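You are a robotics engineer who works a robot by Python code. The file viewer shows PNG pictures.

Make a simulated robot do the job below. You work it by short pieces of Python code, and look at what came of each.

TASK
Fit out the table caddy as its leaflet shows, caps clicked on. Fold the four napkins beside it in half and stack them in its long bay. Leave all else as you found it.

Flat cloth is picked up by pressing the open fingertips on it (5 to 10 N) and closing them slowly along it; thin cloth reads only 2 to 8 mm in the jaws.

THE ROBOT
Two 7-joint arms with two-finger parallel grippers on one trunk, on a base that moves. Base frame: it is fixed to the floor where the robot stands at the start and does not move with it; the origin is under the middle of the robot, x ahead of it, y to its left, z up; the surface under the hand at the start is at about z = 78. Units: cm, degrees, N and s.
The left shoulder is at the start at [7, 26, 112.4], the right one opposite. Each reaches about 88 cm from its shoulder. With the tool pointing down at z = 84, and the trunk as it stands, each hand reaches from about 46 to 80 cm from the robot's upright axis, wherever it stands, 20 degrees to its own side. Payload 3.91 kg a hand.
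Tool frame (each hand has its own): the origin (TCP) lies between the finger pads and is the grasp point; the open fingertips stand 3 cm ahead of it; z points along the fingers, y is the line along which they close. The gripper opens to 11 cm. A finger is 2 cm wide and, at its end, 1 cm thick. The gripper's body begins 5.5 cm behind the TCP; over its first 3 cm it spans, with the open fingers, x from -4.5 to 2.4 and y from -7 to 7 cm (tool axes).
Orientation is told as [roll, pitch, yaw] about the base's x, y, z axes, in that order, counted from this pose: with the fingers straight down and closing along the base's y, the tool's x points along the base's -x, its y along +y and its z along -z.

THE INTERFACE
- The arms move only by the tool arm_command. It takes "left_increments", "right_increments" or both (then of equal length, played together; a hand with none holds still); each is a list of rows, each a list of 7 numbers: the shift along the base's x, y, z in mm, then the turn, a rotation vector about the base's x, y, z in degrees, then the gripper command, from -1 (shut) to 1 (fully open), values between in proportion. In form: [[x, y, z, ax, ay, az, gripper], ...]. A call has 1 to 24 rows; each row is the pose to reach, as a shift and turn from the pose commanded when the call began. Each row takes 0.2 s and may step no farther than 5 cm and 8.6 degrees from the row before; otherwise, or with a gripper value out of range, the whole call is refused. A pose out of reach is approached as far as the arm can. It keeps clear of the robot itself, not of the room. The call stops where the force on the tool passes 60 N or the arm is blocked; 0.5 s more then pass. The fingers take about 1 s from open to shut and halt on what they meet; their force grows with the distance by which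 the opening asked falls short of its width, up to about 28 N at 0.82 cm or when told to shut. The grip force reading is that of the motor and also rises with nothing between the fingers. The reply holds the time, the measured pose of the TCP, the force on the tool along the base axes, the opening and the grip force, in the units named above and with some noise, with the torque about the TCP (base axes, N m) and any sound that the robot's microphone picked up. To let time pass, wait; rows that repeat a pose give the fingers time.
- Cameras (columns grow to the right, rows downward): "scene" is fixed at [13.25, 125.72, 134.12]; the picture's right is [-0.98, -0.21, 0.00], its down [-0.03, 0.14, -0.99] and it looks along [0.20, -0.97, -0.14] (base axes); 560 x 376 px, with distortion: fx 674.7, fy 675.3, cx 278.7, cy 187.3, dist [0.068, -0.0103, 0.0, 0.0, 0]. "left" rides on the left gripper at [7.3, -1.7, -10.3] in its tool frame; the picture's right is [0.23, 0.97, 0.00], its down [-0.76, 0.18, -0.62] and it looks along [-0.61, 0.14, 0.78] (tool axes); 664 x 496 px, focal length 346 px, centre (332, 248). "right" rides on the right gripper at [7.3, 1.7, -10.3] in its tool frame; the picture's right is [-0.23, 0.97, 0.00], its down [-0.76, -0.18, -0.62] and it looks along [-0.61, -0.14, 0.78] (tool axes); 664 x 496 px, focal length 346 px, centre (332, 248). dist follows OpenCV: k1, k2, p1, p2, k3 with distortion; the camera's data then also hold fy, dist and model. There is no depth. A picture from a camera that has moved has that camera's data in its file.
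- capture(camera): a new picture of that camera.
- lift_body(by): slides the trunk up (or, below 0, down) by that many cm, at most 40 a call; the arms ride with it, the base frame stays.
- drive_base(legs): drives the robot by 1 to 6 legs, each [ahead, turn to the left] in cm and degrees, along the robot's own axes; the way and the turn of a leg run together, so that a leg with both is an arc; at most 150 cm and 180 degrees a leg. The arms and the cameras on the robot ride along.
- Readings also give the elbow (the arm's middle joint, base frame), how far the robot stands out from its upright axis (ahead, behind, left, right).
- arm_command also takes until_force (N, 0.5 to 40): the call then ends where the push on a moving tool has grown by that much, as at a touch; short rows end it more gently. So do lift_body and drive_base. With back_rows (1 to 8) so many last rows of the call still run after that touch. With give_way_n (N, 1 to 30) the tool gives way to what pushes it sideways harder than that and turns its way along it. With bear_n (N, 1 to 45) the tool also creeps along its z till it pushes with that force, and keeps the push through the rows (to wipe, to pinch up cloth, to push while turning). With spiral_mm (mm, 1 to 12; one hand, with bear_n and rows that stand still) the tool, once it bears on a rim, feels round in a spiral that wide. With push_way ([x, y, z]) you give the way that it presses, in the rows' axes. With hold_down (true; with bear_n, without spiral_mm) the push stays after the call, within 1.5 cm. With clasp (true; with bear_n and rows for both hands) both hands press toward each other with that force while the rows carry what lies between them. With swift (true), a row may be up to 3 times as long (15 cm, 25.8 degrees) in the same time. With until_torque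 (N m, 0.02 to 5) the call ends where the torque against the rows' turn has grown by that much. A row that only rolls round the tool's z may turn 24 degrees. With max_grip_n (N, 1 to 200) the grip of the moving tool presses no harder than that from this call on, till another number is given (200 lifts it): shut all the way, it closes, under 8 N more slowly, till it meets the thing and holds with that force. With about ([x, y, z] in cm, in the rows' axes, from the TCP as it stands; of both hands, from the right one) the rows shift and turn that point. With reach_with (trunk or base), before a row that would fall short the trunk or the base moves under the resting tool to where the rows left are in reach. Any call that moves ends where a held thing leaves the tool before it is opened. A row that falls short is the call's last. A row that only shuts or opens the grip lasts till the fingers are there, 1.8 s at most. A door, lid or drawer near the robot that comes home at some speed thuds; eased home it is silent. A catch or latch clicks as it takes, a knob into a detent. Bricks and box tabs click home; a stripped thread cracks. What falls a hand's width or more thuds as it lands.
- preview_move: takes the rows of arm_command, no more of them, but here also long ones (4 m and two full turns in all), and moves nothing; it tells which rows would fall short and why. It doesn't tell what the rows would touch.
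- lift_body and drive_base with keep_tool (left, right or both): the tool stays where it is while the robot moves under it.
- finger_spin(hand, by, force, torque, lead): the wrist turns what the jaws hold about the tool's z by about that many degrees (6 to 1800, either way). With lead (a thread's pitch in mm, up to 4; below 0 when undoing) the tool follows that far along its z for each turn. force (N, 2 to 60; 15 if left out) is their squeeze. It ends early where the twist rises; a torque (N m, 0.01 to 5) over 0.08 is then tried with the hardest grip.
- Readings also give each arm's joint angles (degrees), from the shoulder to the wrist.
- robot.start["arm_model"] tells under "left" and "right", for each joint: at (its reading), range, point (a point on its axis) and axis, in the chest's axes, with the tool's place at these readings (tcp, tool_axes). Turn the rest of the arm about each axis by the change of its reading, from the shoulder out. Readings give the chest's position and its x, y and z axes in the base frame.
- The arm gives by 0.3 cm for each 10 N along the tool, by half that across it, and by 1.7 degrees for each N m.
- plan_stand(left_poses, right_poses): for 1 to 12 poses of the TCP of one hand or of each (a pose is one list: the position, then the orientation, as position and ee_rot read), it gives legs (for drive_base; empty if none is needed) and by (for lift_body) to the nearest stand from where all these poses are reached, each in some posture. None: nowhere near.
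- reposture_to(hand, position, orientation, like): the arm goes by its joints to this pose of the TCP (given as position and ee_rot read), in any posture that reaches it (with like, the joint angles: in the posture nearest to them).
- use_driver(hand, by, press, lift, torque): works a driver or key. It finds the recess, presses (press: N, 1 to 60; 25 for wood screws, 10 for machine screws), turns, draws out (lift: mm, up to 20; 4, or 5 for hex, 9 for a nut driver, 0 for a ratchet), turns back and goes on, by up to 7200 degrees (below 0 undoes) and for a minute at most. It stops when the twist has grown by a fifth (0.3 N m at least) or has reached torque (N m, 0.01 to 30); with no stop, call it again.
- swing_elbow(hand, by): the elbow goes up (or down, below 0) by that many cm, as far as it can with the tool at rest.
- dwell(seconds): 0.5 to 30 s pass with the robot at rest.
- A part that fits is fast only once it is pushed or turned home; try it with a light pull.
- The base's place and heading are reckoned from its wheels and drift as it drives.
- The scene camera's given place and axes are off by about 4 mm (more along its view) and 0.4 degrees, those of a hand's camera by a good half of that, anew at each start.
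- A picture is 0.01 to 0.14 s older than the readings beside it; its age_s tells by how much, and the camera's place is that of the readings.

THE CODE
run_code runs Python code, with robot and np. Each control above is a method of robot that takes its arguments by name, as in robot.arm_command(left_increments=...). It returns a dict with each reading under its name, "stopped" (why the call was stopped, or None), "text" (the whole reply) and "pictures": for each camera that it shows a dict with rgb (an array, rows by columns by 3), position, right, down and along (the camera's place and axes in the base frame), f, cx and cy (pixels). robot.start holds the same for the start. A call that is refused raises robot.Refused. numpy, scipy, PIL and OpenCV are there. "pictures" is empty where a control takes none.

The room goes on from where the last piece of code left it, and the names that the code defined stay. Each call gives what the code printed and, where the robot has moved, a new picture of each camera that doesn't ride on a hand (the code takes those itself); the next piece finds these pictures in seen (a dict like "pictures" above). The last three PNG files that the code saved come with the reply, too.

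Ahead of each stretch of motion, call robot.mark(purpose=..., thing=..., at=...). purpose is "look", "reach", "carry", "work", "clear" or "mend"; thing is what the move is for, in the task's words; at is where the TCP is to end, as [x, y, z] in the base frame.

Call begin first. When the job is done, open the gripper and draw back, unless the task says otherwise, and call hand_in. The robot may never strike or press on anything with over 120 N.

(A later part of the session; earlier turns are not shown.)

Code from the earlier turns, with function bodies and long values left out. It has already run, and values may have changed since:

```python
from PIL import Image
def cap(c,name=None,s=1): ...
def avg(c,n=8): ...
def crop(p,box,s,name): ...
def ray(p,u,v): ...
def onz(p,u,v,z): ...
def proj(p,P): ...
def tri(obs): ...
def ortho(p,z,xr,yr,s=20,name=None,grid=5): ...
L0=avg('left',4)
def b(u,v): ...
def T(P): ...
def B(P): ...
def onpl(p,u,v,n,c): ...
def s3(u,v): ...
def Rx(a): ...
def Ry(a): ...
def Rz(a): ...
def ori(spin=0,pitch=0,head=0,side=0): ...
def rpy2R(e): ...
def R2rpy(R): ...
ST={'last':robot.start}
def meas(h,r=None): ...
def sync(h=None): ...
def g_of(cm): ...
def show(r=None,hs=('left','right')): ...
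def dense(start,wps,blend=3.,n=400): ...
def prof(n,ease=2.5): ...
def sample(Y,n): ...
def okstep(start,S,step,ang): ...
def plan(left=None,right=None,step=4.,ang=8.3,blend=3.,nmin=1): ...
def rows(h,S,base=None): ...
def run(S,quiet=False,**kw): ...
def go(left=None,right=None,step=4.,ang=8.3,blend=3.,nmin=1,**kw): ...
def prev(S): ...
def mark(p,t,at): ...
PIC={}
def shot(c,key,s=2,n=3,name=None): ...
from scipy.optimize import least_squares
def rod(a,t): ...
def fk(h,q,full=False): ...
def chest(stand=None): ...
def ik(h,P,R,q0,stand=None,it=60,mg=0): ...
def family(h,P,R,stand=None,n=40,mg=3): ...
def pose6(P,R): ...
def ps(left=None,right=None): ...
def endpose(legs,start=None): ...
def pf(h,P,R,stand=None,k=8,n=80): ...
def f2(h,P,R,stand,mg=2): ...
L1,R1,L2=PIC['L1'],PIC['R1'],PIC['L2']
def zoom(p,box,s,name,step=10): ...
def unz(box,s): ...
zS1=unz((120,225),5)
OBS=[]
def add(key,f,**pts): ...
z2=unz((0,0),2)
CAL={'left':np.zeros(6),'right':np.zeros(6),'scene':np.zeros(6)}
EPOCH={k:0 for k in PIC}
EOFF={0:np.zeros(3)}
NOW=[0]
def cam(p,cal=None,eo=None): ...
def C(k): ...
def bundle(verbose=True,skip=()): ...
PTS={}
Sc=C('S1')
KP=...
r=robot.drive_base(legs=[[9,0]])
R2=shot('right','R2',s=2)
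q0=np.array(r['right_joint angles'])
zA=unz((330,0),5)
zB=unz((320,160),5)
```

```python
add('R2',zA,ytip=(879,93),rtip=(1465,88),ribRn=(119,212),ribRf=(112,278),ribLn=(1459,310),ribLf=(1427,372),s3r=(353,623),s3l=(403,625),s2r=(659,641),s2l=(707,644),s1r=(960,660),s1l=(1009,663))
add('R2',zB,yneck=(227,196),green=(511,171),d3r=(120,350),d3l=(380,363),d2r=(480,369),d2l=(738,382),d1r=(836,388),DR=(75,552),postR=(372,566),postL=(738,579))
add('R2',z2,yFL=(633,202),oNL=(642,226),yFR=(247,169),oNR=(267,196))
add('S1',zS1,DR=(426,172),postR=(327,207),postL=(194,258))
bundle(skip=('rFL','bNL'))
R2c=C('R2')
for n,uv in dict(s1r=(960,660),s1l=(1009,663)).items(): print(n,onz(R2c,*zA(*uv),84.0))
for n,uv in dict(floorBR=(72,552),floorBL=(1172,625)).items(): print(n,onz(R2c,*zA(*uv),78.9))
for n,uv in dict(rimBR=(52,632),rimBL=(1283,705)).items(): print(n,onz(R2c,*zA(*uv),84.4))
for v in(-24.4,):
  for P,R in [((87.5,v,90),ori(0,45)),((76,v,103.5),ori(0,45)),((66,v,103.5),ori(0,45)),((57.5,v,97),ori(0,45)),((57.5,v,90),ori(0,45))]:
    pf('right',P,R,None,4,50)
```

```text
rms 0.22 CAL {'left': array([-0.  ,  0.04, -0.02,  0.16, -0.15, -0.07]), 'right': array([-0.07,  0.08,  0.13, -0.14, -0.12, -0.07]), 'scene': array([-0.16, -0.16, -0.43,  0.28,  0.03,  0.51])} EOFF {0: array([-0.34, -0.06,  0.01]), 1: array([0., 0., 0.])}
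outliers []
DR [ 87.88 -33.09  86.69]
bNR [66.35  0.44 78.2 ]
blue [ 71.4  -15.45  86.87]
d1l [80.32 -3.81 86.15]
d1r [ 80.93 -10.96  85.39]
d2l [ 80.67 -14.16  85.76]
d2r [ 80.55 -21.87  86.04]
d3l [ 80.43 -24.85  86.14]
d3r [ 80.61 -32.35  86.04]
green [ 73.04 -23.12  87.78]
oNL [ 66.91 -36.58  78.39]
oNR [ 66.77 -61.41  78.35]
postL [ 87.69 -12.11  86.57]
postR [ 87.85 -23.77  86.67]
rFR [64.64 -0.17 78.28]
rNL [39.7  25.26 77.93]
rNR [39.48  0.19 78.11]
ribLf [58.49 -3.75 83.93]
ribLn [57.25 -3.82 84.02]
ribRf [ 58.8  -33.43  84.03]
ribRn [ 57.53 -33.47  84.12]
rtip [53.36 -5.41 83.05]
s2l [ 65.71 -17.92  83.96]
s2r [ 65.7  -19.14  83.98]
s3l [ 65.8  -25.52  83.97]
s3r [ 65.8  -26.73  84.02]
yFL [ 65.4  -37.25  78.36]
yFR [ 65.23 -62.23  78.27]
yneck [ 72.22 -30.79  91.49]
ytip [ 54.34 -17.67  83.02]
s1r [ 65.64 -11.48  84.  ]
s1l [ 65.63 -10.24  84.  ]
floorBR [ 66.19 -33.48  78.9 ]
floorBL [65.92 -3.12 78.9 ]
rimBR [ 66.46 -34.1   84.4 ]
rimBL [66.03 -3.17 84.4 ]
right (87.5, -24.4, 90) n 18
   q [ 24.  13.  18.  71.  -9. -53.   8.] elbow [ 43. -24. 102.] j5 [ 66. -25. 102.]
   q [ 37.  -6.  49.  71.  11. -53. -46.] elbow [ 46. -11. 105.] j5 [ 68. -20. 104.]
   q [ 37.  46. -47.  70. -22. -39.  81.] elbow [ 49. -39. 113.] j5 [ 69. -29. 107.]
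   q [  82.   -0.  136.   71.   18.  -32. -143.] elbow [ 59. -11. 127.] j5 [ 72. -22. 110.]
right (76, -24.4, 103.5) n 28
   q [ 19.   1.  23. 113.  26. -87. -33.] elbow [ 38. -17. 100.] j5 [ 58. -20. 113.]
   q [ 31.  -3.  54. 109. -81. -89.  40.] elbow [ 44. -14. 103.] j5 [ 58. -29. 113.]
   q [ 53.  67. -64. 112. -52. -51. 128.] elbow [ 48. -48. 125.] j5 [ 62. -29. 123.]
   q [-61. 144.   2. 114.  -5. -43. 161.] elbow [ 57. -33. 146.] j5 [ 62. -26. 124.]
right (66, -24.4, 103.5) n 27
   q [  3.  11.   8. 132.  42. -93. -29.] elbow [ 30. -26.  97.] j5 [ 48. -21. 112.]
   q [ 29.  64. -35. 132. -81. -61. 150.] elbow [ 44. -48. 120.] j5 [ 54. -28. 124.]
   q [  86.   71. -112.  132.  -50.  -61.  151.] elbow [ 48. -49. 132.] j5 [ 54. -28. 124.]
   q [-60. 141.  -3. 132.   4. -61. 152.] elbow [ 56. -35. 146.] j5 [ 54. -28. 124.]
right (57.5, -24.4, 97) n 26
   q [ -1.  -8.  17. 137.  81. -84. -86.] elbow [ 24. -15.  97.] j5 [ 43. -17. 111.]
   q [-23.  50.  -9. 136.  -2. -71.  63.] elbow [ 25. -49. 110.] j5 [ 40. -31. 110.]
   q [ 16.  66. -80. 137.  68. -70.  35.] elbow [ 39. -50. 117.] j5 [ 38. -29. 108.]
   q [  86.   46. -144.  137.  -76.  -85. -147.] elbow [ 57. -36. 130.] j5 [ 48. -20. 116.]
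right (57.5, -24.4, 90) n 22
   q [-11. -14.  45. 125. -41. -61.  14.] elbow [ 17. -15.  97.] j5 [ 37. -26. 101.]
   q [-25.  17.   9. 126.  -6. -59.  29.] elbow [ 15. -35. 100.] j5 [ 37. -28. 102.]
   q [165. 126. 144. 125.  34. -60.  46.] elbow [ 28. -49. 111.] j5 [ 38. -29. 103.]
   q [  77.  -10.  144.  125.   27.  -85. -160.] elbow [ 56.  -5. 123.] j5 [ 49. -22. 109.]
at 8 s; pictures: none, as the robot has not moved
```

```python
q0=np.array(ST['last']['right_joint angles']); c,Rc=chest()
for P,R in [((66,-24.4,99),ori(0,45)),((62,-24.4,98),ori(0,45))]:
    q,e,pts=ik('right',P,R,[0,20,0,125,0,-75,15]); print(P,q.round(0),e,pts[3].round(0))
    for s in np.linspace(0,1,9):
        p,r_,pts,_=fk('right',q0+(q-q0)*s,True); print('  ',(p@Rc.T+c).round(0),'wrist',(pts[5]@Rc.T+c).round(0),'elbow',(pts[3]@Rc.T+c).round(0))
```

```text
(66, -24.4, 99) [ 18. -23.  53. 127.  -5. -84. -38.] 0.019617085178393723 [ 32.  -4. 101.]
   [ 59. -36. 116.] wrist [ 59. -36. 135.] elbow [ 41. -50. 149.]
   [ 65. -31. 116.] wrist [ 59. -36. 133.] elbow [ 39. -54. 140.]
   [ 70. -27. 119.] wrist [ 58. -36. 130.] elbow [ 37. -55. 129.]
   [ 74. -28. 123.] wrist [ 58. -36. 128.] elbow [ 35. -52. 118.]
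   [ 76. -32. 125.] wrist [ 57. -36. 126.] elbow [ 34. -46. 109.]
   [ 75. -37. 123.] wrist [ 56. -35. 123.] elbow [ 34. -37. 102.]
   [ 73. -38. 116.] wrist [ 55. -33. 120.] elbow [ 34. -27.  99.]
   [ 70. -35. 107.] wrist [ 54. -30. 116.] elbow [ 33. -15.  98.]
   [ 66. -24.  99.] wrist [ 53. -24. 112.] elbow [ 32.  -4. 101.]
(62, -24.4, 98) [ 13. -23.  42. 132.  38. -84. -72.] 0.014317018032840566 [ 29.  -5. 100.]
   [ 59. -36. 116.] wrist [ 59. -36. 135.] elbow [ 41. -50. 149.]
   [ 65. -29. 115.] wrist [ 59. -36. 132.] elbow [ 39. -54. 139.]
   [ 71. -25. 120.] wrist [ 58. -35. 130.] elbow [ 36. -55. 129.]
   [ 74. -26. 126.] wrist [ 58. -35. 128.] elbow [ 35. -52. 118.]
   [ 75. -32. 128.] wrist [ 57. -35. 126.] elbow [ 33. -46. 109.]
   [ 74. -38. 125.] wrist [ 55. -34. 123.] elbow [ 33. -38. 102.]
   [ 70. -41. 117.] wrist [ 53. -33. 120.] elbow [ 32. -27.  98.]
   [ 66. -36. 106.] wrist [ 51. -30. 115.] elbow [ 31. -16.  97.]
   [ 62. -24.  98.] wrist [ 49. -24. 111.] elbow [ 29.  -5. 100.]
at 8 s; pictures: none, as the robot has not moved
```

```python
def track(h,S,q0=None,stand=None,pr=True):
    q=np.array(q0 if q0 is not None else ST['last'][h+'_joint angles'],float); out=[]
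    for P,R,g in S[h]:
        q,e,pts=ik(h,P,R,q,stand,mg=1); out.append((q,e,pts))
    if pr:
        for i in sorted(set(np.linspace(0,len(out)-1,6).astype(int))): print('  ',S[h][i][0].round(1),'q',out[i][0].round(0),'err %.2f'%out[i][1],'elb',out[i][2][3].round(0),'j5',out[i][2][4].round(0))
    return out
def swivel(h,P,R,q,sgn,n=60,stand=None):
    out=[]; prevn=None
    for i in range(n):
        p,r,pts,ax=fk(h,q,True); J=np.vstack([np.cross(ax,p-pts).T,ax.T*20]); nv=np.linalg.svd(J)[2][-1]
        if prevn is None:
            dz=fk(h,q+nv,True)[2][3][2]-pts[3][2]; nv=nv*np.sign(dz)*sgn
        elif nv@prevn<0: nv=-nv
        prevn=nv; q2,e,pts=ik(h,P,R,q+nv*6,stand,mg=1)
        if e>.05 or np.abs(q2-q).max()<.5: break
        q=q2; out.append((q,pts))
    return out
P,R=np.array([71,-24.4,96.5]),ori(0,45)
S=plan(right=[((60,-30,103),ori(8,22),0),(P,R,g_of(4))]); prev(S)
o=track('right',S)
for q,pts in swivel('right',P,R,o[-1][0],-1)[::4]: print(q.round(0),pts[3].round(0),pts[4].round(0))
```

```text
10 rows: right hand would fall short: row 9, 10 (row 9: joint 1 at its end (1 is at the shoulder); short by 2.6 cm and 4.0 degrees; another posture of the arm reaches the last pose; with reach_with the robot looks for a place from which the rows are in reach)
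   [ 59.3 -35.2 115.3] q [-19. 114.  12. 122. -69.  14. 132.] err 0.00 elb [ 41. -50. 149.] j5 [ 57. -34. 142.]
   [ 59.4 -34.2 113. ] q [-21. 112.  12. 125. -66.   6. 136.] err 0.00 elb [ 42. -51. 147.] j5 [ 56. -34. 140.]
   [ 59.8 -31.5 106.5] q [-37. 110.  15. 131. -55. -17. 145.] err 0.01 elb [ 44. -50. 144.] j5 [ 54. -33. 132.]
   [ 62.6 -28.7 101.5] q [-58. 114.  21. 129. -38. -38. 147.] err 0.00 elb [ 48. -48. 141.] j5 [ 55. -31. 126.]
   [ 68.1 -25.9  98.2] q [-65. 141.  -3. 121.   4. -49. 152.] err 1.55 elb [ 54. -41. 142.] j5 [ 57. -30. 121.]
   [ 71.  -24.4  96.5] q [-65. 139.  -2. 117.   6. -51. 150.] err 6.26 elb [ 52. -44. 140.] j5 [ 59. -31. 122.]
at 8 s; pictures: scene
```

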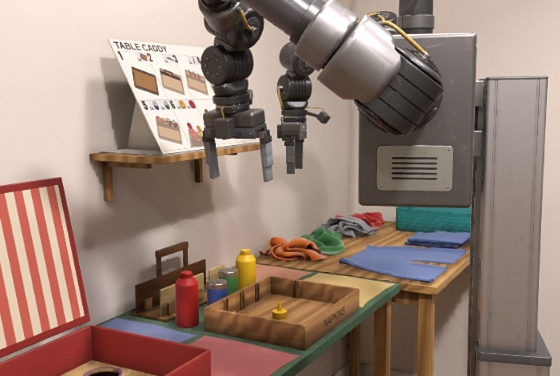

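```python
def jpath(h,q0,q1,n=17):
    c,Rc=chest(); out=[]
    for s in np.linspace(0,1,n):
        p,r_,pts,_=fk(h,q0+(q1-q0)*s,True); out.append((p@Rc.T+c,Rc@r_,pts@Rc.T+c))
    return out
def shelfdist(P): return np.linalg.norm([max(72-P[0],0),max(-45-P[1],P[1]-6,0),max(118.5-P[2],0)])
res=[]
for P,R in [((58,-24.4,97),ori(0,45)),((60,-30,97),ori(0,45)),((58,-30,94),ori(0,35)),((62,-24.4,96),ori(0,45)),((56,-36,96),ori(10,40))]:
    for q,pts in family('right',P,R,n=80):
        if pts[3][2]>116 or q[5]>-40 or q[0]>60: continue
        jp=jpath('right',q0,q); d=min(shelfdist(p+r_[:,2]*3) for p,r_,_ in jp); L=sum(np.linalg.norm(a[0]-b_[0]) for a,b_ in zip(jp[:-1],jp[1:]))
        res.append((d,L,P,q.round(0),pts[3].round(0),min(p[2] for p,_,_ in jp)))
for x in sorted(res,key=lambda x:-x[0])[:14]: print(round(x[0],1),round(x[1]),*x[2:5],round(x[5]))
```

```text
13.8 24 (58, -24.4, 97) [-11.  20.  27. 137. -81. -69.  93.] [ 24. -35.  99.] 97
13.8 25 (58, -24.4, 97) [-22.  48.  -5. 136. -14. -71.  71.] [ 25. -49. 110.] 97
13.8 25 (58, -24.4, 97) [-22.  50.  -7. 136. -10. -71.  70.] [ 26. -49. 110.] 97
13.8 25 (58, -24.4, 97) [-22.  50.  -8. 136.  -9. -71.  70.] [ 26. -49. 110.] 97
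13.8 25 (58, -24.4, 97) [-22.  50.  -8. 136.  -8. -71.  69.] [ 26. -49. 110.] 97
13.8 26 (58, -24.4, 97) [-21.  54. -14. 136.   1. -71.  66.] [ 27. -50. 112.] 97
13.8 26 (58, -24.4, 97) [-20.  55. -15. 136.   1. -71.  67.] [ 28. -50. 112.] 97
13.8 26 (58, -24.4, 97) [-19.  57. -20. 136.   9. -71.  63.] [ 29. -51. 113.] 97
13.8 26 (58, -24.4, 97) [-17.  59. -23. 136.  12. -71.  63.] [ 29. -51. 114.] 97
13.8 27 (58, -24.4, 97) [-13.  62. -33. 136.  24. -71.  58.] [ 31. -52. 115.] 97
13.8 27 (58, -24.4, 97) [-12.  63. -36. 136.  27. -71.  56.] [ 32. -52. 115.] 97
13.8 27 (58, -24.4, 97) [-11.  63. -37. 136.  26. -71.  58.] [ 32. -52. 116.] 97
13.8 27 (58, -24.4, 97) [-11.  64. -37. 136.  27. -71.  57.] [ 32. -52. 116.] 97
13.8 27 (58, -24.4, 97) [-11.  64. -37. 136.  27. -71.  57.] [ 32. -52. 116.] 97
at 8 s; pictures: none, as the robot has not moved
```

```python
P,R=np.array([58,-24.4,97.]),ori(0,45)
mark('reach','handle divider of the table caddy',P)
p6=pose6(P,R)
r=robot.reposture_to(hand='right',position=p6[:3],orientation=p6[3:],like=[-23,40,3,136,-25,-71,70]); ST['last']=r; sync(); show(); print(T(r['chest position']))
R3=shot('right','R3',s=2); EPOCH['R3']=1
```

```text
t 10.7 stopped: None
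  left uvz [ 43.7   15.72 121.07] rpy [ 0.  10.  89.8] F [ 0.03 -0.1  -0.2 ] M [-0.    0.01 -0.01] open 10.99 grip 0.0 elbow [ 35.69  41.26 157.1 ] q [128.6, 8.4, -110.6, 123.9, -46.0, 22.2, -77.8]
  right uvz [ 57.96 -24.44  96.98] rpy [ -0.2 -45.   -0.1] F [-0.2  -0.38  0.4 ] M [0.04 0.02 0.05] open 10.99 grip 0.1 elbow [ 24.66 -47.6  108.4 ] q [-21.4, 45.2, -1.1, 135.7, -22.2, -70.9, 74.6]
[  8.73   2.7  134.36]
at 11 s; pictures: scene, R3.png
```

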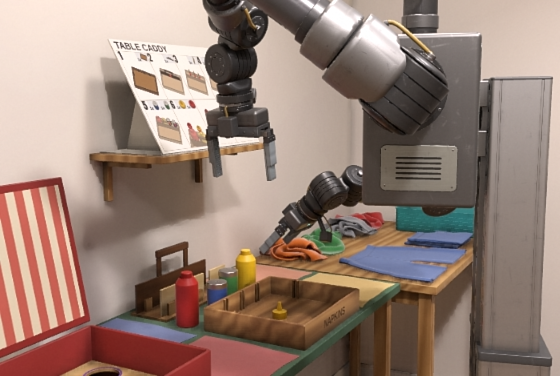

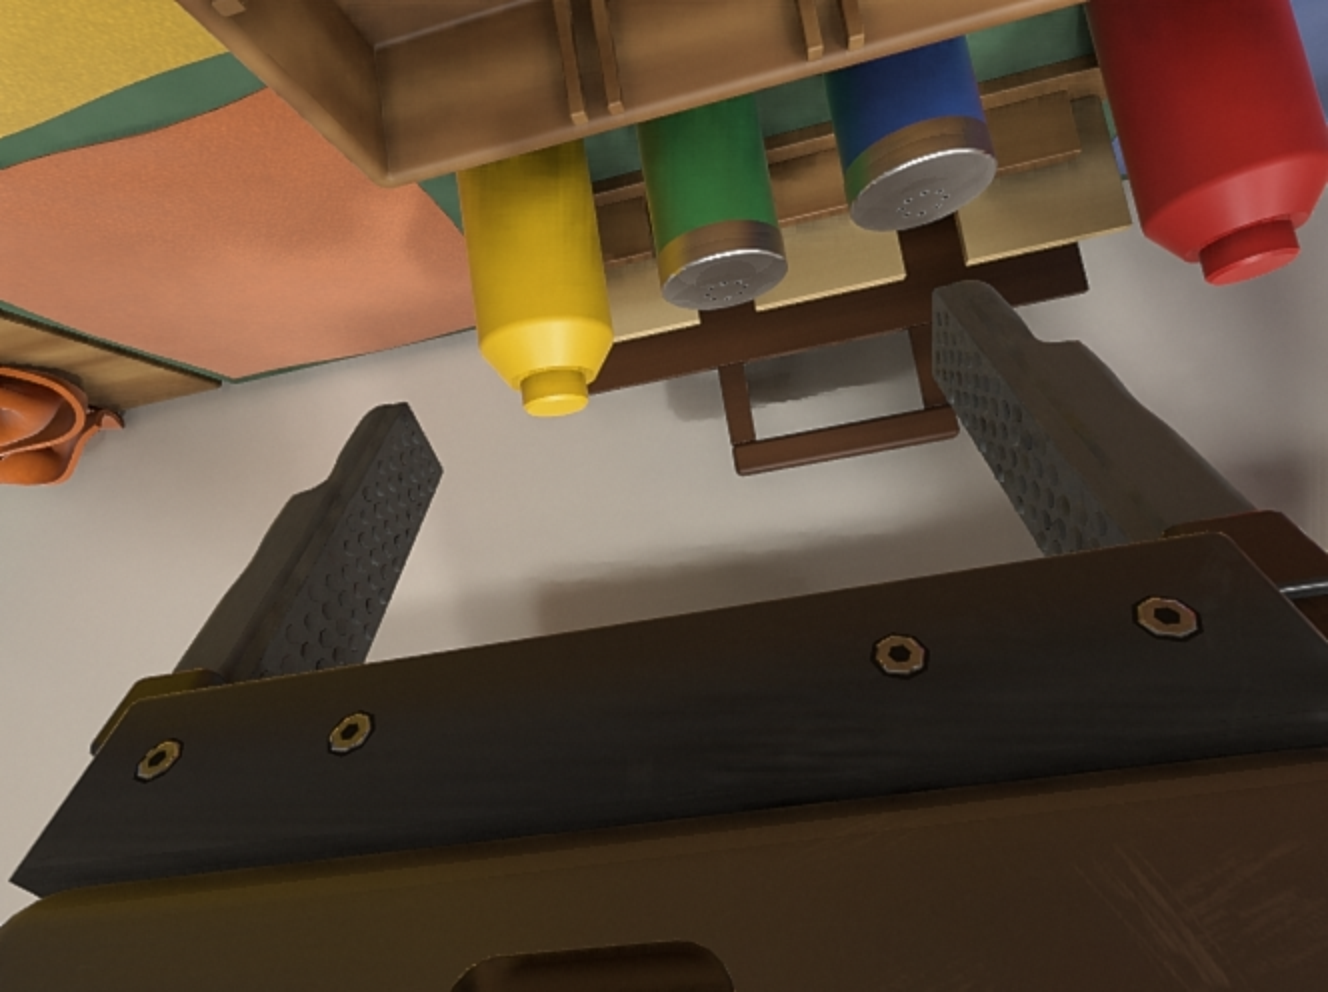

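```python
zoom(R3,(240,70,580,250),5,'a.png'); zA=unz((240,70),5)
zoom(R3,(90,0,460,110),4,'b.png'); zB=unz((90,0),4)
S2=shot('scene','S2',s=0,n=10)
zoom(S2,(125,160,375,335),6,'c.png'); zC=unz((125,160),6)
```

```text
at 11 s; pictures: a.png, b.png, c.png
```

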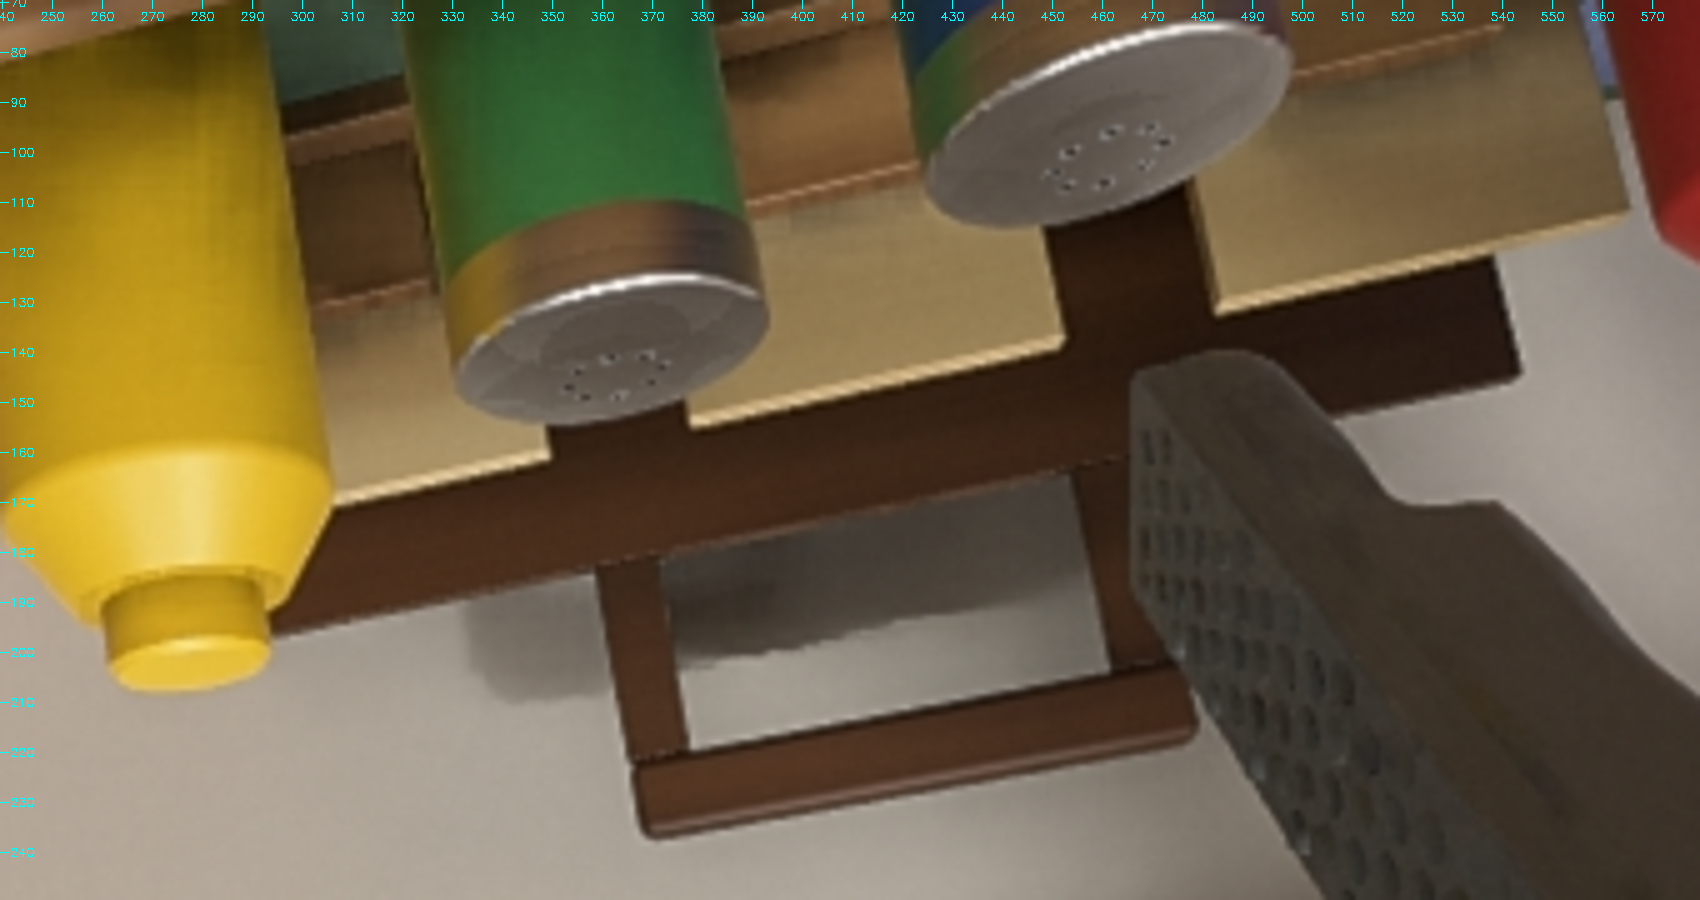

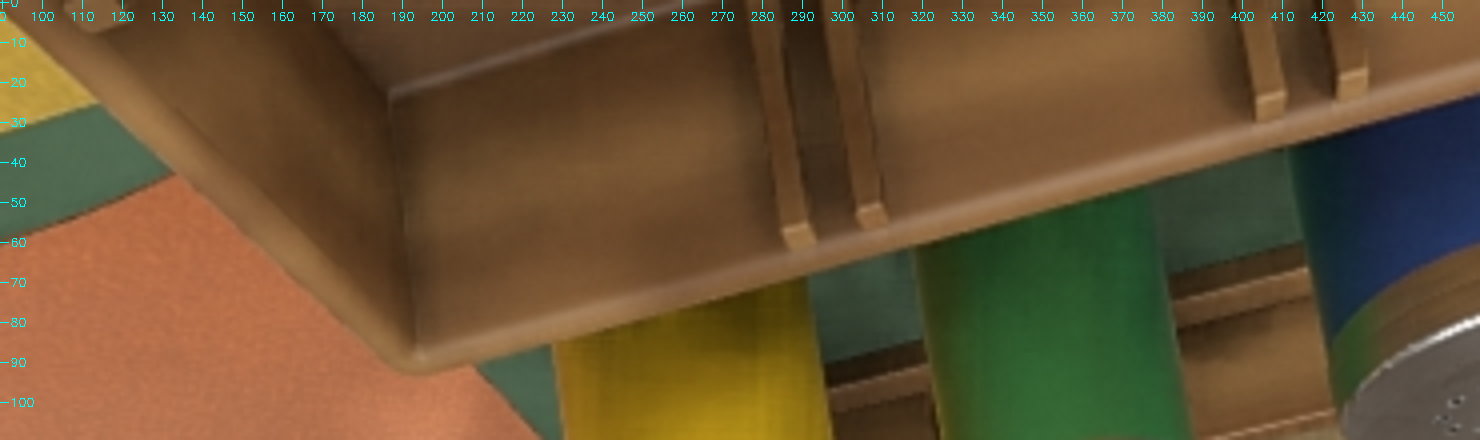

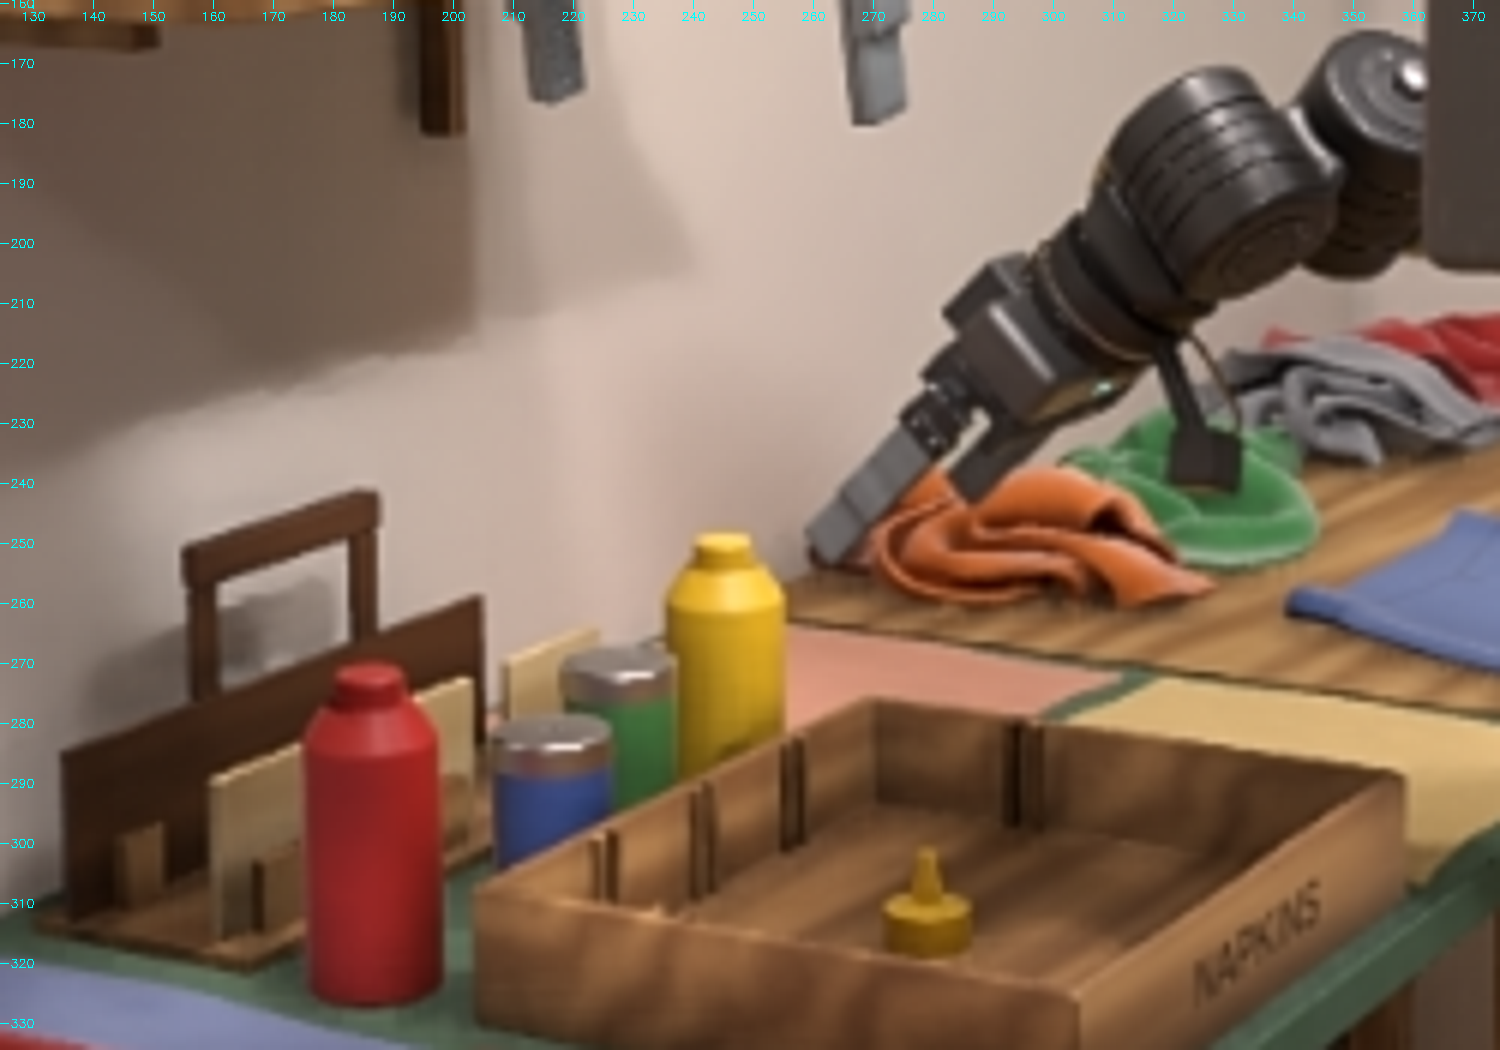

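```python
add('R3',zA,green=(615,376),blue=(1108,157),yneck=(189,664),d3l=(550,456),d2r=(690,425),d2l=(1064,343),d1r=(1217,309),d1l=(1629,209),postR=(628,561),DL=(1521,374),barR=(648,832),barL=(1194,735))
add('R3',zB,s3r=(799,235),s3l=(871,213),s2r=(1269,103),s2l=(1351,82),ribRf=(105,18),oNL=(175,174))
add('R3',z2,rneck=(1250,266))
add('S1',zS1,DL=(80,302),barR=(335,86),barL=(182,133),rneck=(333,235))
bundle(skip=('rFL','bNL'))
c3=C('R3'); ex=np.array([1.,0,0])
uD=PTS['postR'][0]-.25
for n,uv in dict(postRb_r=(597,567),postRb_l=(658,556),postRt_r=(632,762),postRt_l=(690,750),barbot=(900,714)).items(): print(n,onpl(c3,*zA(*uv),ex,uD))
P,R=R3['pose']
for y in(-5.5,5.5):
    for x in(1,-1): print(x,y,proj(c3,P+R@[x,y,3])*2+.5)
print('wall', onz(c3,*z2(232,381),78.3))
```

```text
rms 0.84 CAL {'left': array([ 0.01,  0.1 , -0.11,  0.15, -0.18, -0.13]), 'right': array([-0.16,  0.14, -0.06, -0.24, -0.05, -0.02]), 'scene': array([-0.21, -0.14, -0.7 ,  0.35,  0.02,  0.43])} EOFF {0: array([-0.3 , -0.  ,  0.04]), 1: array([0., 0., 0.])}
outliers [('R1', 'oNL', [-0.1, -5.6]), ('R2', 'ribRf', [0.6, 1.4]), ('R2', 'oNL', [-1.4, -10.4]), ('R3', 'oNL', [2.3, 0.1])]
DL [87.62 -2.83 86.76]
DR [ 88.02 -33.08  86.83]
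bNR [66.43  0.48 78.29]
barL [ 87.9  -11.44  93.62]
barR [ 87.67 -24.38  93.58]
blue [ 71.47 -15.33  86.99]
d1l [80.41 -3.73 86.18]
d1r [ 80.45 -11.34  86.33]
d2l [ 80.47 -14.29  86.34]
d2r [ 80.63 -21.81  86.26]
d3l [ 80.54 -24.79  86.33]
d3r [ 80.72 -32.32  86.2 ]
green [ 73.12 -23.08  87.96]
oNL [ 64.98 -36.78  80.81]
oNR [ 66.8  -61.37  78.6 ]
postL [ 87.83 -12.02  86.72]
postR [ 88.04 -23.71  86.73]
rFR [64.72 -0.12 78.38]
rNL [39.76 25.37 77.89]
rNR [39.53  0.21 78.22]
ribLf [58.53 -3.7  84.15]
ribLn [57.28 -3.77 84.24]
ribRf [ 58.96 -33.36  84.16]
ribRn [ 57.55 -33.47  84.38]
rneck [72.83 -4.42 91.53]
rtip [53.39 -5.36 83.27]
s2l [ 65.77 -17.87  84.16]
s2r [ 65.77 -19.1   84.15]
s3l [ 65.88 -25.47  84.11]
s3r [ 65.87 -26.68  84.16]
yFL [ 65.43 -37.23  78.64]
yFR [ 65.26 -62.18  78.52]
yneck [ 72.37 -30.76  91.53]
ytip [ 54.38 -17.62  83.22]
postRb_r [ 87.79 -24.45  86.79]
postRb_l [ 87.79 -22.91  86.83]
postRt_r [ 87.79 -24.43  91.81]
postRt_l [ 87.79 -22.99  91.79]
barbot [ 87.79 -17.91  91.88]
1 -5.5 [417.56 383.46]
-1 -5.5 [454.91 455.3 ]
1 5.5 [929.55 271.59]
-1 5.5 [929.01 360.1 ]
wall [ 93.12 -62.79  78.3 ]
at 11 s; pictures: none, as the robot has not moved
```

```python
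OBS[:]=[o for o in OBS if not(o[0]=='R3' and o[1]=='oNL')]
bundle(skip=('rFL','bNL'))
def totool(k,u,v,y):
    c=C(k); P,R=PIC[k]['pose']; X=onpl(c,u,v,R[:,1],P@R[:,1]+y); return (X-P)@R
for uv,y in [((407,402),-5.5),((443,470),-5.5),((933,290),5.5),((933,375),5.5),((1043,553),5.5),((366,660),-5.5)]: print('R',totool('R3',*z2(*uv),y))
for uv,y in [((393,290),-5.5),((396,372),-5.5),((920,404),5.5),((882,471),5.5)]: print('L',totool('L1',*z2(*uv),y))
im1=zoom(R3,(440,125,600,285),5,None); im2=zoom(R3,(100,185,260,345),5,None); Image.fromarray(np.hstack([im2,im1])).save('a.png')
```

```text
rms 0.24 CAL {'left': array([ 0.01,  0.14, -0.15,  0.14, -0.2 , -0.17]), 'right': array([-0.17,  0.24, -0.05, -0.26, -0.06, -0.1 ]), 'scene': array([-0.14, -0.1 , -0.68,  0.39, -0.01,  0.47])} EOFF {0: array([-0.28, -0.03,  0.04]), 1: array([0., 0., 0.])}
outliers []
DL [87.68 -2.85 86.83]
DR [ 88.1  -33.09  86.93]
bNR [66.49  0.46 78.36]
barL [ 87.96 -11.46  93.7 ]
barR [ 87.75 -24.42  93.68]
blue [ 71.55 -15.37  87.06]
d1l [80.47 -3.75 86.24]
d1r [ 80.52 -11.37  86.4 ]
d2l [ 80.53 -14.33  86.42]
d2r [ 80.7  -21.85  86.34]
d3l [ 80.61 -24.83  86.42]
d3r [ 80.81 -32.34  86.29]
green [ 73.2  -23.12  88.04]
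oNL [ 67.07 -36.59  78.69]
oNR [ 66.95 -61.42  78.65]
postL [ 87.89 -12.05  86.8 ]
postR [ 88.1  -23.75  86.82]
rFR [64.78 -0.15 78.44]
rNL [39.8  25.38 77.88]
rNR [39.58  0.18 78.26]
ribLf [58.61 -3.74 84.16]
ribLn [57.36 -3.81 84.25]
ribRf [ 59.01 -33.43  84.25]
ribRn [ 57.67 -33.51  84.4 ]
rneck [72.88 -4.44 91.59]
rtip [53.47 -5.4  83.27]
s2l [ 65.86 -17.91  84.2 ]
s2r [ 65.86 -19.14  84.19]
s3l [ 65.97 -25.52  84.16]
s3r [ 65.96 -26.74  84.21]
yFL [ 65.56 -37.27  78.66]
yFR [ 65.41 -62.24  78.57]
yneck [ 72.44 -30.8   91.63]
ytip [ 54.47 -17.67  83.25]
R [ 0.95 -5.5   2.08]
R [-0.86 -5.5   2.05]
R [0.57 5.5  2.85]
R [-1.36  5.5   2.79]
R [-1.35  5.5  -2.8 ]
R [-0.9  -5.5  -3.22]
L [ 1.54 -5.5   1.88]
L [-0.28 -5.5   2.02]
L [1.18 5.5  2.59]
L [-0.76  5.5   2.67]
at 11 s; pictures: a.png
```

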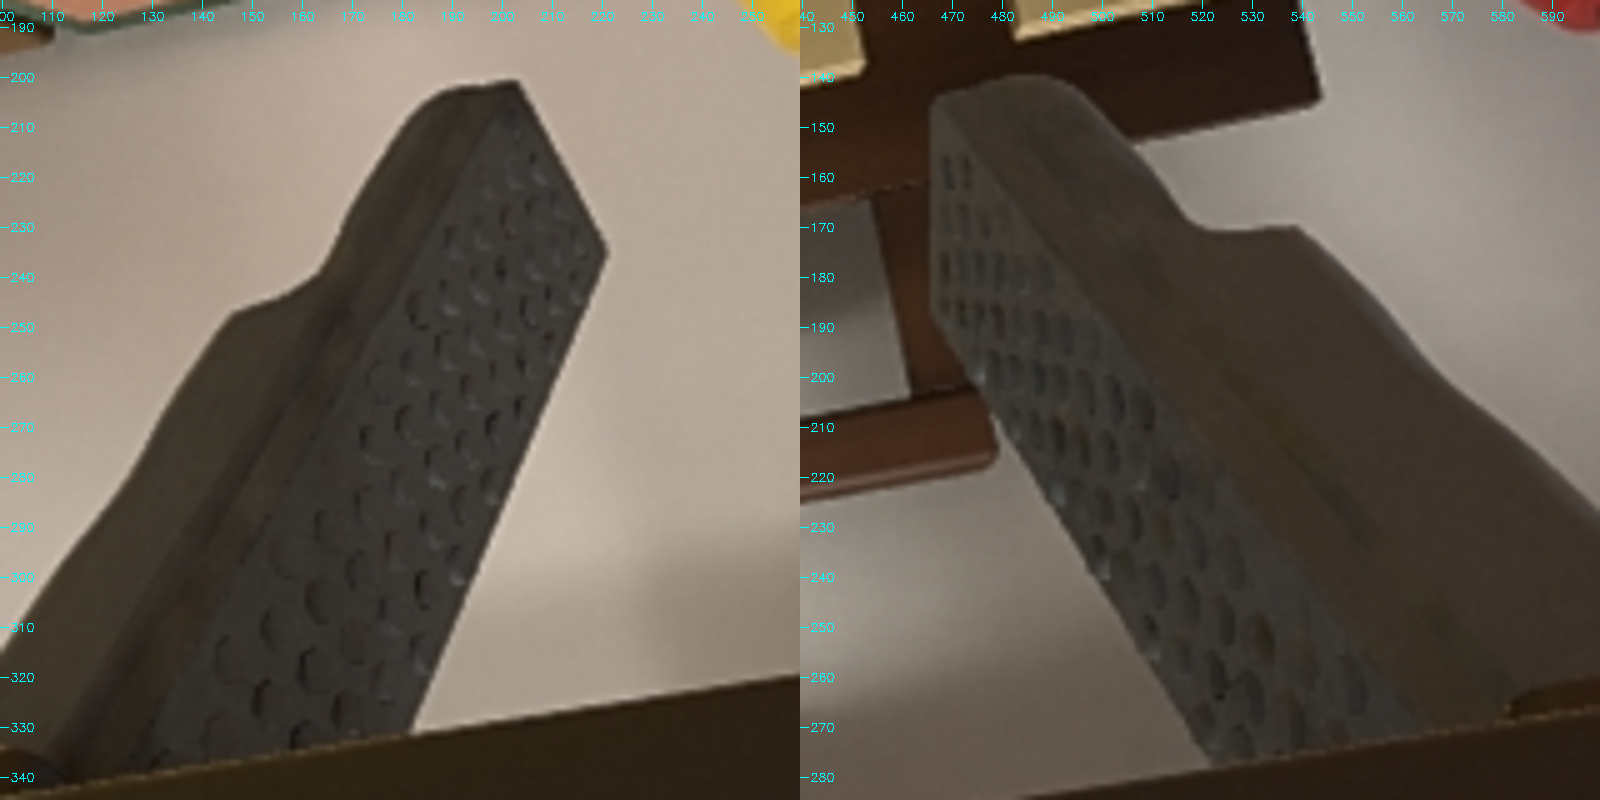

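```python
from scipy.ndimage import map_coordinates, gaussian_filter
def edgefit(p,a,b_,w=3,n=25,ch=None,sign=0,sig=.6,trim=.08):
    "subpixel straight edge near segment a-b; returns points"
    im=p['rgb'].astype(float); a=np.array(a,float); b_=np.array(b_,float); d=(b_-a)/np.linalg.norm(b_-a); nr=np.array([-d[1],d[0]])
    ts=np.arange(-w,w+.01,.1); out=[]
    ims=[gaussian_filter(im[...,c],sig) for c in range(3)]
    for s in np.linspace(trim,1-trim,n):
        c0=a+(b_-a)*s; pts=c0+ts[:,None]*nr
        pr=np.array([map_coordinates(x,[pts[:,1],pts[:,0]],order=3,mode='nearest') for x in ims]); g=np.gradient(pr,axis=1)
        m=np.linalg.norm(g,axis=0) if not sign else sign*(g.sum(0) if ch is None else np.array(ch)@g)
        i=np.argmax(m)
        if 0<i<len(ts)-1: out.append(pts[i])
    out=np.array(out); t=(out-a)@d; o=(out-a)@nr; keep=np.ones(len(t),bool)
    for k in range(4):
        co=np.polyfit(t[keep],o[keep],1); e=o-np.polyval(co,t); keep=np.abs(e)<=max(.15,2*np.median(np.abs(e)))
    L=np.linalg.norm(b_-a); return a+nr*np.polyval(co,0), a+d*L+nr*np.polyval(co,L), float(np.std(e[keep]))
E={}
E['R']=dict(nearfar=edgefit(R3,(221,235),(182,331)),ntip=edgefit(R3,(202.8,201),(221,235),trim=.15),farfar=edgefit(R3,(480,211),(522,277)),ftip=edgefit(R2,(466,146),(466,186),trim=.15))
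E['L']=dict(nearfar=edgefit(L2,(663-221,235),(663-182,331)),ntip=edgefit(L2,(663-202.8,201),(663-221,235),trim=.15),farfar=edgefit(L0,(663-480,211),(663-522,277)),ftip=edgefit(L0,(663-466,146),(663-466,186),trim=.15))
for k in E['R']:
    a,b_,s=E['L'][k]; print(k,E['R'][k],'| mirrored L',np.array([663-a[0],a[1]]),np.array([663-b_[0],b_[1]]),round(s,2))
sav={k:v.copy() for k,v in CAL.items()}
for k in CAL: CAL[k]=np.zeros(6)
for uv,y in [((202.5,200.5),-5.5),((221,235),-5.5),((126,338),-5.5),((182,331),-5.5),((466,144.5),5.5),((466,187),5.5),((563,269),5.5),((522,277),5.5)]: print('R nominal',totool('R3',*uv,y))
CAL.update(sav)
for k in('R0','R1','R2','R3','L0','L1','L2'):
    p=PIC[k]; P,R=p['pose']; print(k,(T(p['position'])-P)@R,T(p['along'])@R*100)
```

```text
nearfar (array([221.35, 235.14]), array([181.58, 330.83]), 0.06212231512820363) | mirrored L [223.39 235.97] [184.44 331.99] 0.06
ntip (array([203.31, 200.73]), array([221.43, 234.77]), 0.06033201118684478) | mirrored L [204.7  199.98] [222.82 234.03] 0.07
farfar (array([480.42, 210.74]), array([521.59, 277.26]), 0.06254772460063214) | mirrored L [481.53 210.03] [520.48 277.97] 1.16
ftip (array([465.49, 146.  ]), array([465.51, 186.  ]), 0.033264462736349545) | mirrored L [465.52 146.  ] [465.52 186.  ] 0.04
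R nominal [ 0.96 -5.5   2.69]
R nominal [-0.95 -5.5   2.68]
R nominal [ 0.95 -5.5  -4.51]
R nominal [-0.98 -5.5  -2.81]
R nominal [1.11 5.5  2.31]
R nominal [-0.72  5.5   2.26]
R nominal [ 1.11  5.5  -4.69]
R nominal [-0.73  5.5  -3.05]
R0 [  7.32   1.73 -10.34] [-60.84 -14.17  78.08]
R1 [  7.33   1.72 -10.35] [-60.81 -14.11  78.11]
R2 [  7.32   1.72 -10.37] [-60.84 -14.09  78.1 ]
R3 [  7.27   1.7  -10.34] [-60.78 -14.1   78.16]
L0 [  7.3   -1.76 -10.31] [-60.81  14.13  78.11]
L1 [  7.29  -1.76 -10.34] [-60.79  14.17  78.12]
L2 [  7.37  -1.75 -10.3 ] [-60.85  14.08  78.1 ]
at 11 s; pictures: none, as the robot has not moved
```

```python
FING={'right':[((203.2,200.6),-5.5,1,1),((221.5,234.9),-5.5,-1,1),((181.6,330.8),-5.5,-1,0),((126,338),-5.5,1,0),((465.5,143.8),5.5,1,1),((465.5,186.7),5.5,-1,1),((521.6,277.3),5.5,-1,0),((563,269),5.5,1,0)],
      'left':[((663-205.2,201.2),5.5,1,1),((663-223.5,235.5),5.5,-1,1),((663-184.4,332),5.5,-1,0),((663-465.5,144.3),-5.5,1,1),((663-465.5,186.2),-5.5,-1,1)]}
def nomcam(h):
    s=1 if h=='right' else -1; p=PIC['R2' if h=='right' else 'L1']; al=np.array([-.6082,-.1412*s,.7811]); rt=np.array([-.2262*s,.9741,0]); dn=np.cross(al,rt)
    return dict(cam=h,position=B([7.31,1.73*s,-10.33]),right=B(rt),down=B(dn),along=B(al),f=346.5,cx=332.,cy=248.)
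NOM={h:nomcam(h) for h in FING}; FP=np.array([.95,2.5])
def bundle(verbose=True,skip=('rFL','bNL')):
    ob=[o for o in OBS if o[1] not in skip]
    names=sorted({o[1] for o in ob if sum(x[1]==o[1] for x in ob)>1}); ob=[o for o in ob if o[1] in names]
    X0=np.array([tri([(C(k),u,v) for k,n_,u,v in ob if n_==n])[0] for n in names])
    ep=lambda k: 0 if PIC[k]['cam']=='scene' else EPOCH.get(k,NOW[0])
    eps=sorted({ep(o[0]) for o in ob}-{NOW[0]}); keys=sorted({o[0] for o in ob})
    hk=[k for k in keys if PIC[k]['cam']!='scene']
    x0=np.r_[CAL['left'],CAL['right'],CAL['scene'],np.array([EOFF.get(e,np.zeros(3)) for e in eps]).ravel(),np.zeros(6*len(hk)),X0.ravel(),FP]
    ix={k:[i for i,o in enumerate(ob) if o[0]==k] for k in keys}; pi=np.array([names.index(o[1]) for o in ob]); uv=np.array([o[2:] for o in ob])
    def un(x):
        cal={'left':x[:6],'right':x[6:12],'scene':x[12:18]}; eo={e:x[18+3*i:21+3*i] for i,e in enumerate(eps)}; eo[NOW[0]]=np.zeros(3)
        a=18+3*len(eps); return cal,eo,x[a:a+6*len(hk)].reshape(-1,6),x[a+6*len(hk):-2].reshape(-1,3)
    def res(x):
        cal,eo,dp,X=un(x); r=np.zeros((len(ob),2))
        for k in keys:
            h=PIC[k]['cam']; c=cam(PIC[k],{h:cal[h]+(dp[hk.index(k)] if k in hk else 0)},eo[ep(k)])
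            r[ix[k]]=proj(c,X[pi[ix[k]]])-uv[ix[k]]
        t=[]
        for h in FING:
            c=cam(NOM[h],cal)
            for (u,v),y,sx,tip in FING[h]:
                Q=onpl(c,u,v,np.array([0,1.,0]),y); t.append((Q[0]-sx*x[-2])/.04)
                if tip: t.append((Q[2]-x[-1])/.06)
        return np.r_[r.ravel()/.4,t,x[:12]/np.tile([.15]*3+[.2]*3,2),x[12:18]/[.4,.4,.8,.4,.4,.4],x[18:18+3*len(eps)]/1.5,(dp/[.05,.05,.05,.07,.07,.07]).ravel()]
    s=least_squares(res,x0,loss='soft_l1',f_scale=1.5); cal,eo,dp,X=un(s.x); CAL.update(cal); EOFF.update(eo); FP[:]=s.x[-2:]
    r=res(s.x)[:2*len(ob)].reshape(-1,2)*.4
    PTS.update(dict(zip(names,X))); DP.update(dict(zip(hk,dp)))
    print('rms',np.sqrt((r**2).mean()).round(2),'CAL',CAL,'EOFF',EOFF,'finger',FP)
    print('outliers',[(o[0],o[1],r[i].round(1).tolist()) for i,o in enumerate(ob) if np.abs(r[i]).max()>1.2])
    if verbose: print('; '.join('%s %s'%(n,PTS[n]) for n in names if verbose is True or n in verbose))
DP={}
bundle(); print(DP)
```

```text
rms 0.22 CAL {'left': array([ 0.18,  0.2 , -0.13,  0.18, -0.19, -0.12]), 'right': array([-0.07,  0.13, -0.03, -0.18, -0.03, -0.01]), 'scene': array([-0.25, -0.17, -0.61,  0.32,  0.04,  0.45])} EOFF {0: array([-0.22,  0.01,  0.05]), 1: array([0., 0., 0.])} finger [0.95 2.49]
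outliers []
DL [87.63 -2.74 86.75]; DR [ 88.   -32.94  86.81]; bNR [66.43  0.64 78.34]; barL [ 87.91 -11.36  93.6 ]; barR [ 87.69 -24.31  93.55]; blue [ 71.51 -15.23  86.97]; d1l [80.44 -3.62 86.16]; d1r [ 80.45 -11.25  86.32]; d2l [ 80.46 -14.21  86.33]; d2r [ 80.64 -21.72  86.25]; d3l [ 80.54 -24.69  86.32]; d3r [ 80.72 -32.2   86.19]; green [ 73.15 -22.99  87.95]; oNL [ 66.98 -36.42  78.63]; oNR [ 66.84 -61.19  78.57]; postL [ 87.81 -11.93  86.7 ]; postR [ 88.01 -23.62  86.71]; rFR [64.71  0.03 78.43]; rNL [39.69 25.34 78.24]; rNR [39.54  0.37 78.26]; ribLf [58.58 -3.58 84.08]; ribLn [57.33 -3.65 84.17]; ribRf [ 58.96 -33.26  84.17]; ribRn [ 57.62 -33.34  84.33]; rneck [72.84 -4.33 91.52]; rtip [53.44 -5.24 83.2 ]; s2l [ 65.81 -17.77  84.13]; s2r [ 65.81 -19.    84.12]; s3l [ 65.91 -25.37  84.09]; s3r [ 65.9  -26.59  84.14]; yFL [ 65.48 -37.1   78.61]; yFR [ 65.31 -62.01  78.49]; yneck [ 72.38 -30.66  91.52]; ytip [ 54.43 -17.52  83.19]
{'L0': array([-0.01, -0.  ,  0.02,  0.01, -0.01,  0.02]), 'L1': array([ 0.  , -0.03, -0.03,  0.06, -0.02,  0.  ]), 'L2': array([-0.01,  0.01,  0.  , -0.03, -0.02, -0.01]), 'R0': array([ 0.02,  0.04, -0.  , -0.04, -0.  , -0.04]), 'R1': array([-0.02,  0.  , -0.02, -0.02,  0.  , -0.01]), 'R2': array([ 0.02,  0.01,  0.2 , -0.02,  0.04, -0.  ]), 'R3': array([-0.04,  0.01, -0.05,  0.01, -0.06,  0.  ])}
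at 11 s; pictures: none, as the robot has not moved
```

```python
RH=ori(0,45,0.7)
S=plan(right=[((74,-23.7,97.5),RH,g_of(4.5)),((82.3,-23.65,94.2),RH,g_of(4.5))]); prev(S)
mark('reach','handle divider of the table caddy',(87.5,-23.62,89.57))
run(S); print(T(ST['last']['chest position']))
R4=shot('right','R4',s=2); EPOCH['R4']=1
```

```text
9 rows: every row is in reach
t 12.9 stopped: None
  right uvz [ 82.3  -23.59  94.16] rpy [  0.2 -45.1   0.8] F [-0.19  0.26  0.4 ] M [-0.04  0.02 -0.01] open 4.51 grip 0.0 elbow [ 43.71 -40.48 109.8 ] q [22.8, 44.5, -23.0, 89.0, -31.1, -51.5, 76.2]
  | right joints allow a turn about the tool's z of: [240.0, -310.0]
[  8.74   2.71 134.37]
at 13 s; pictures: scene, R4.png
```

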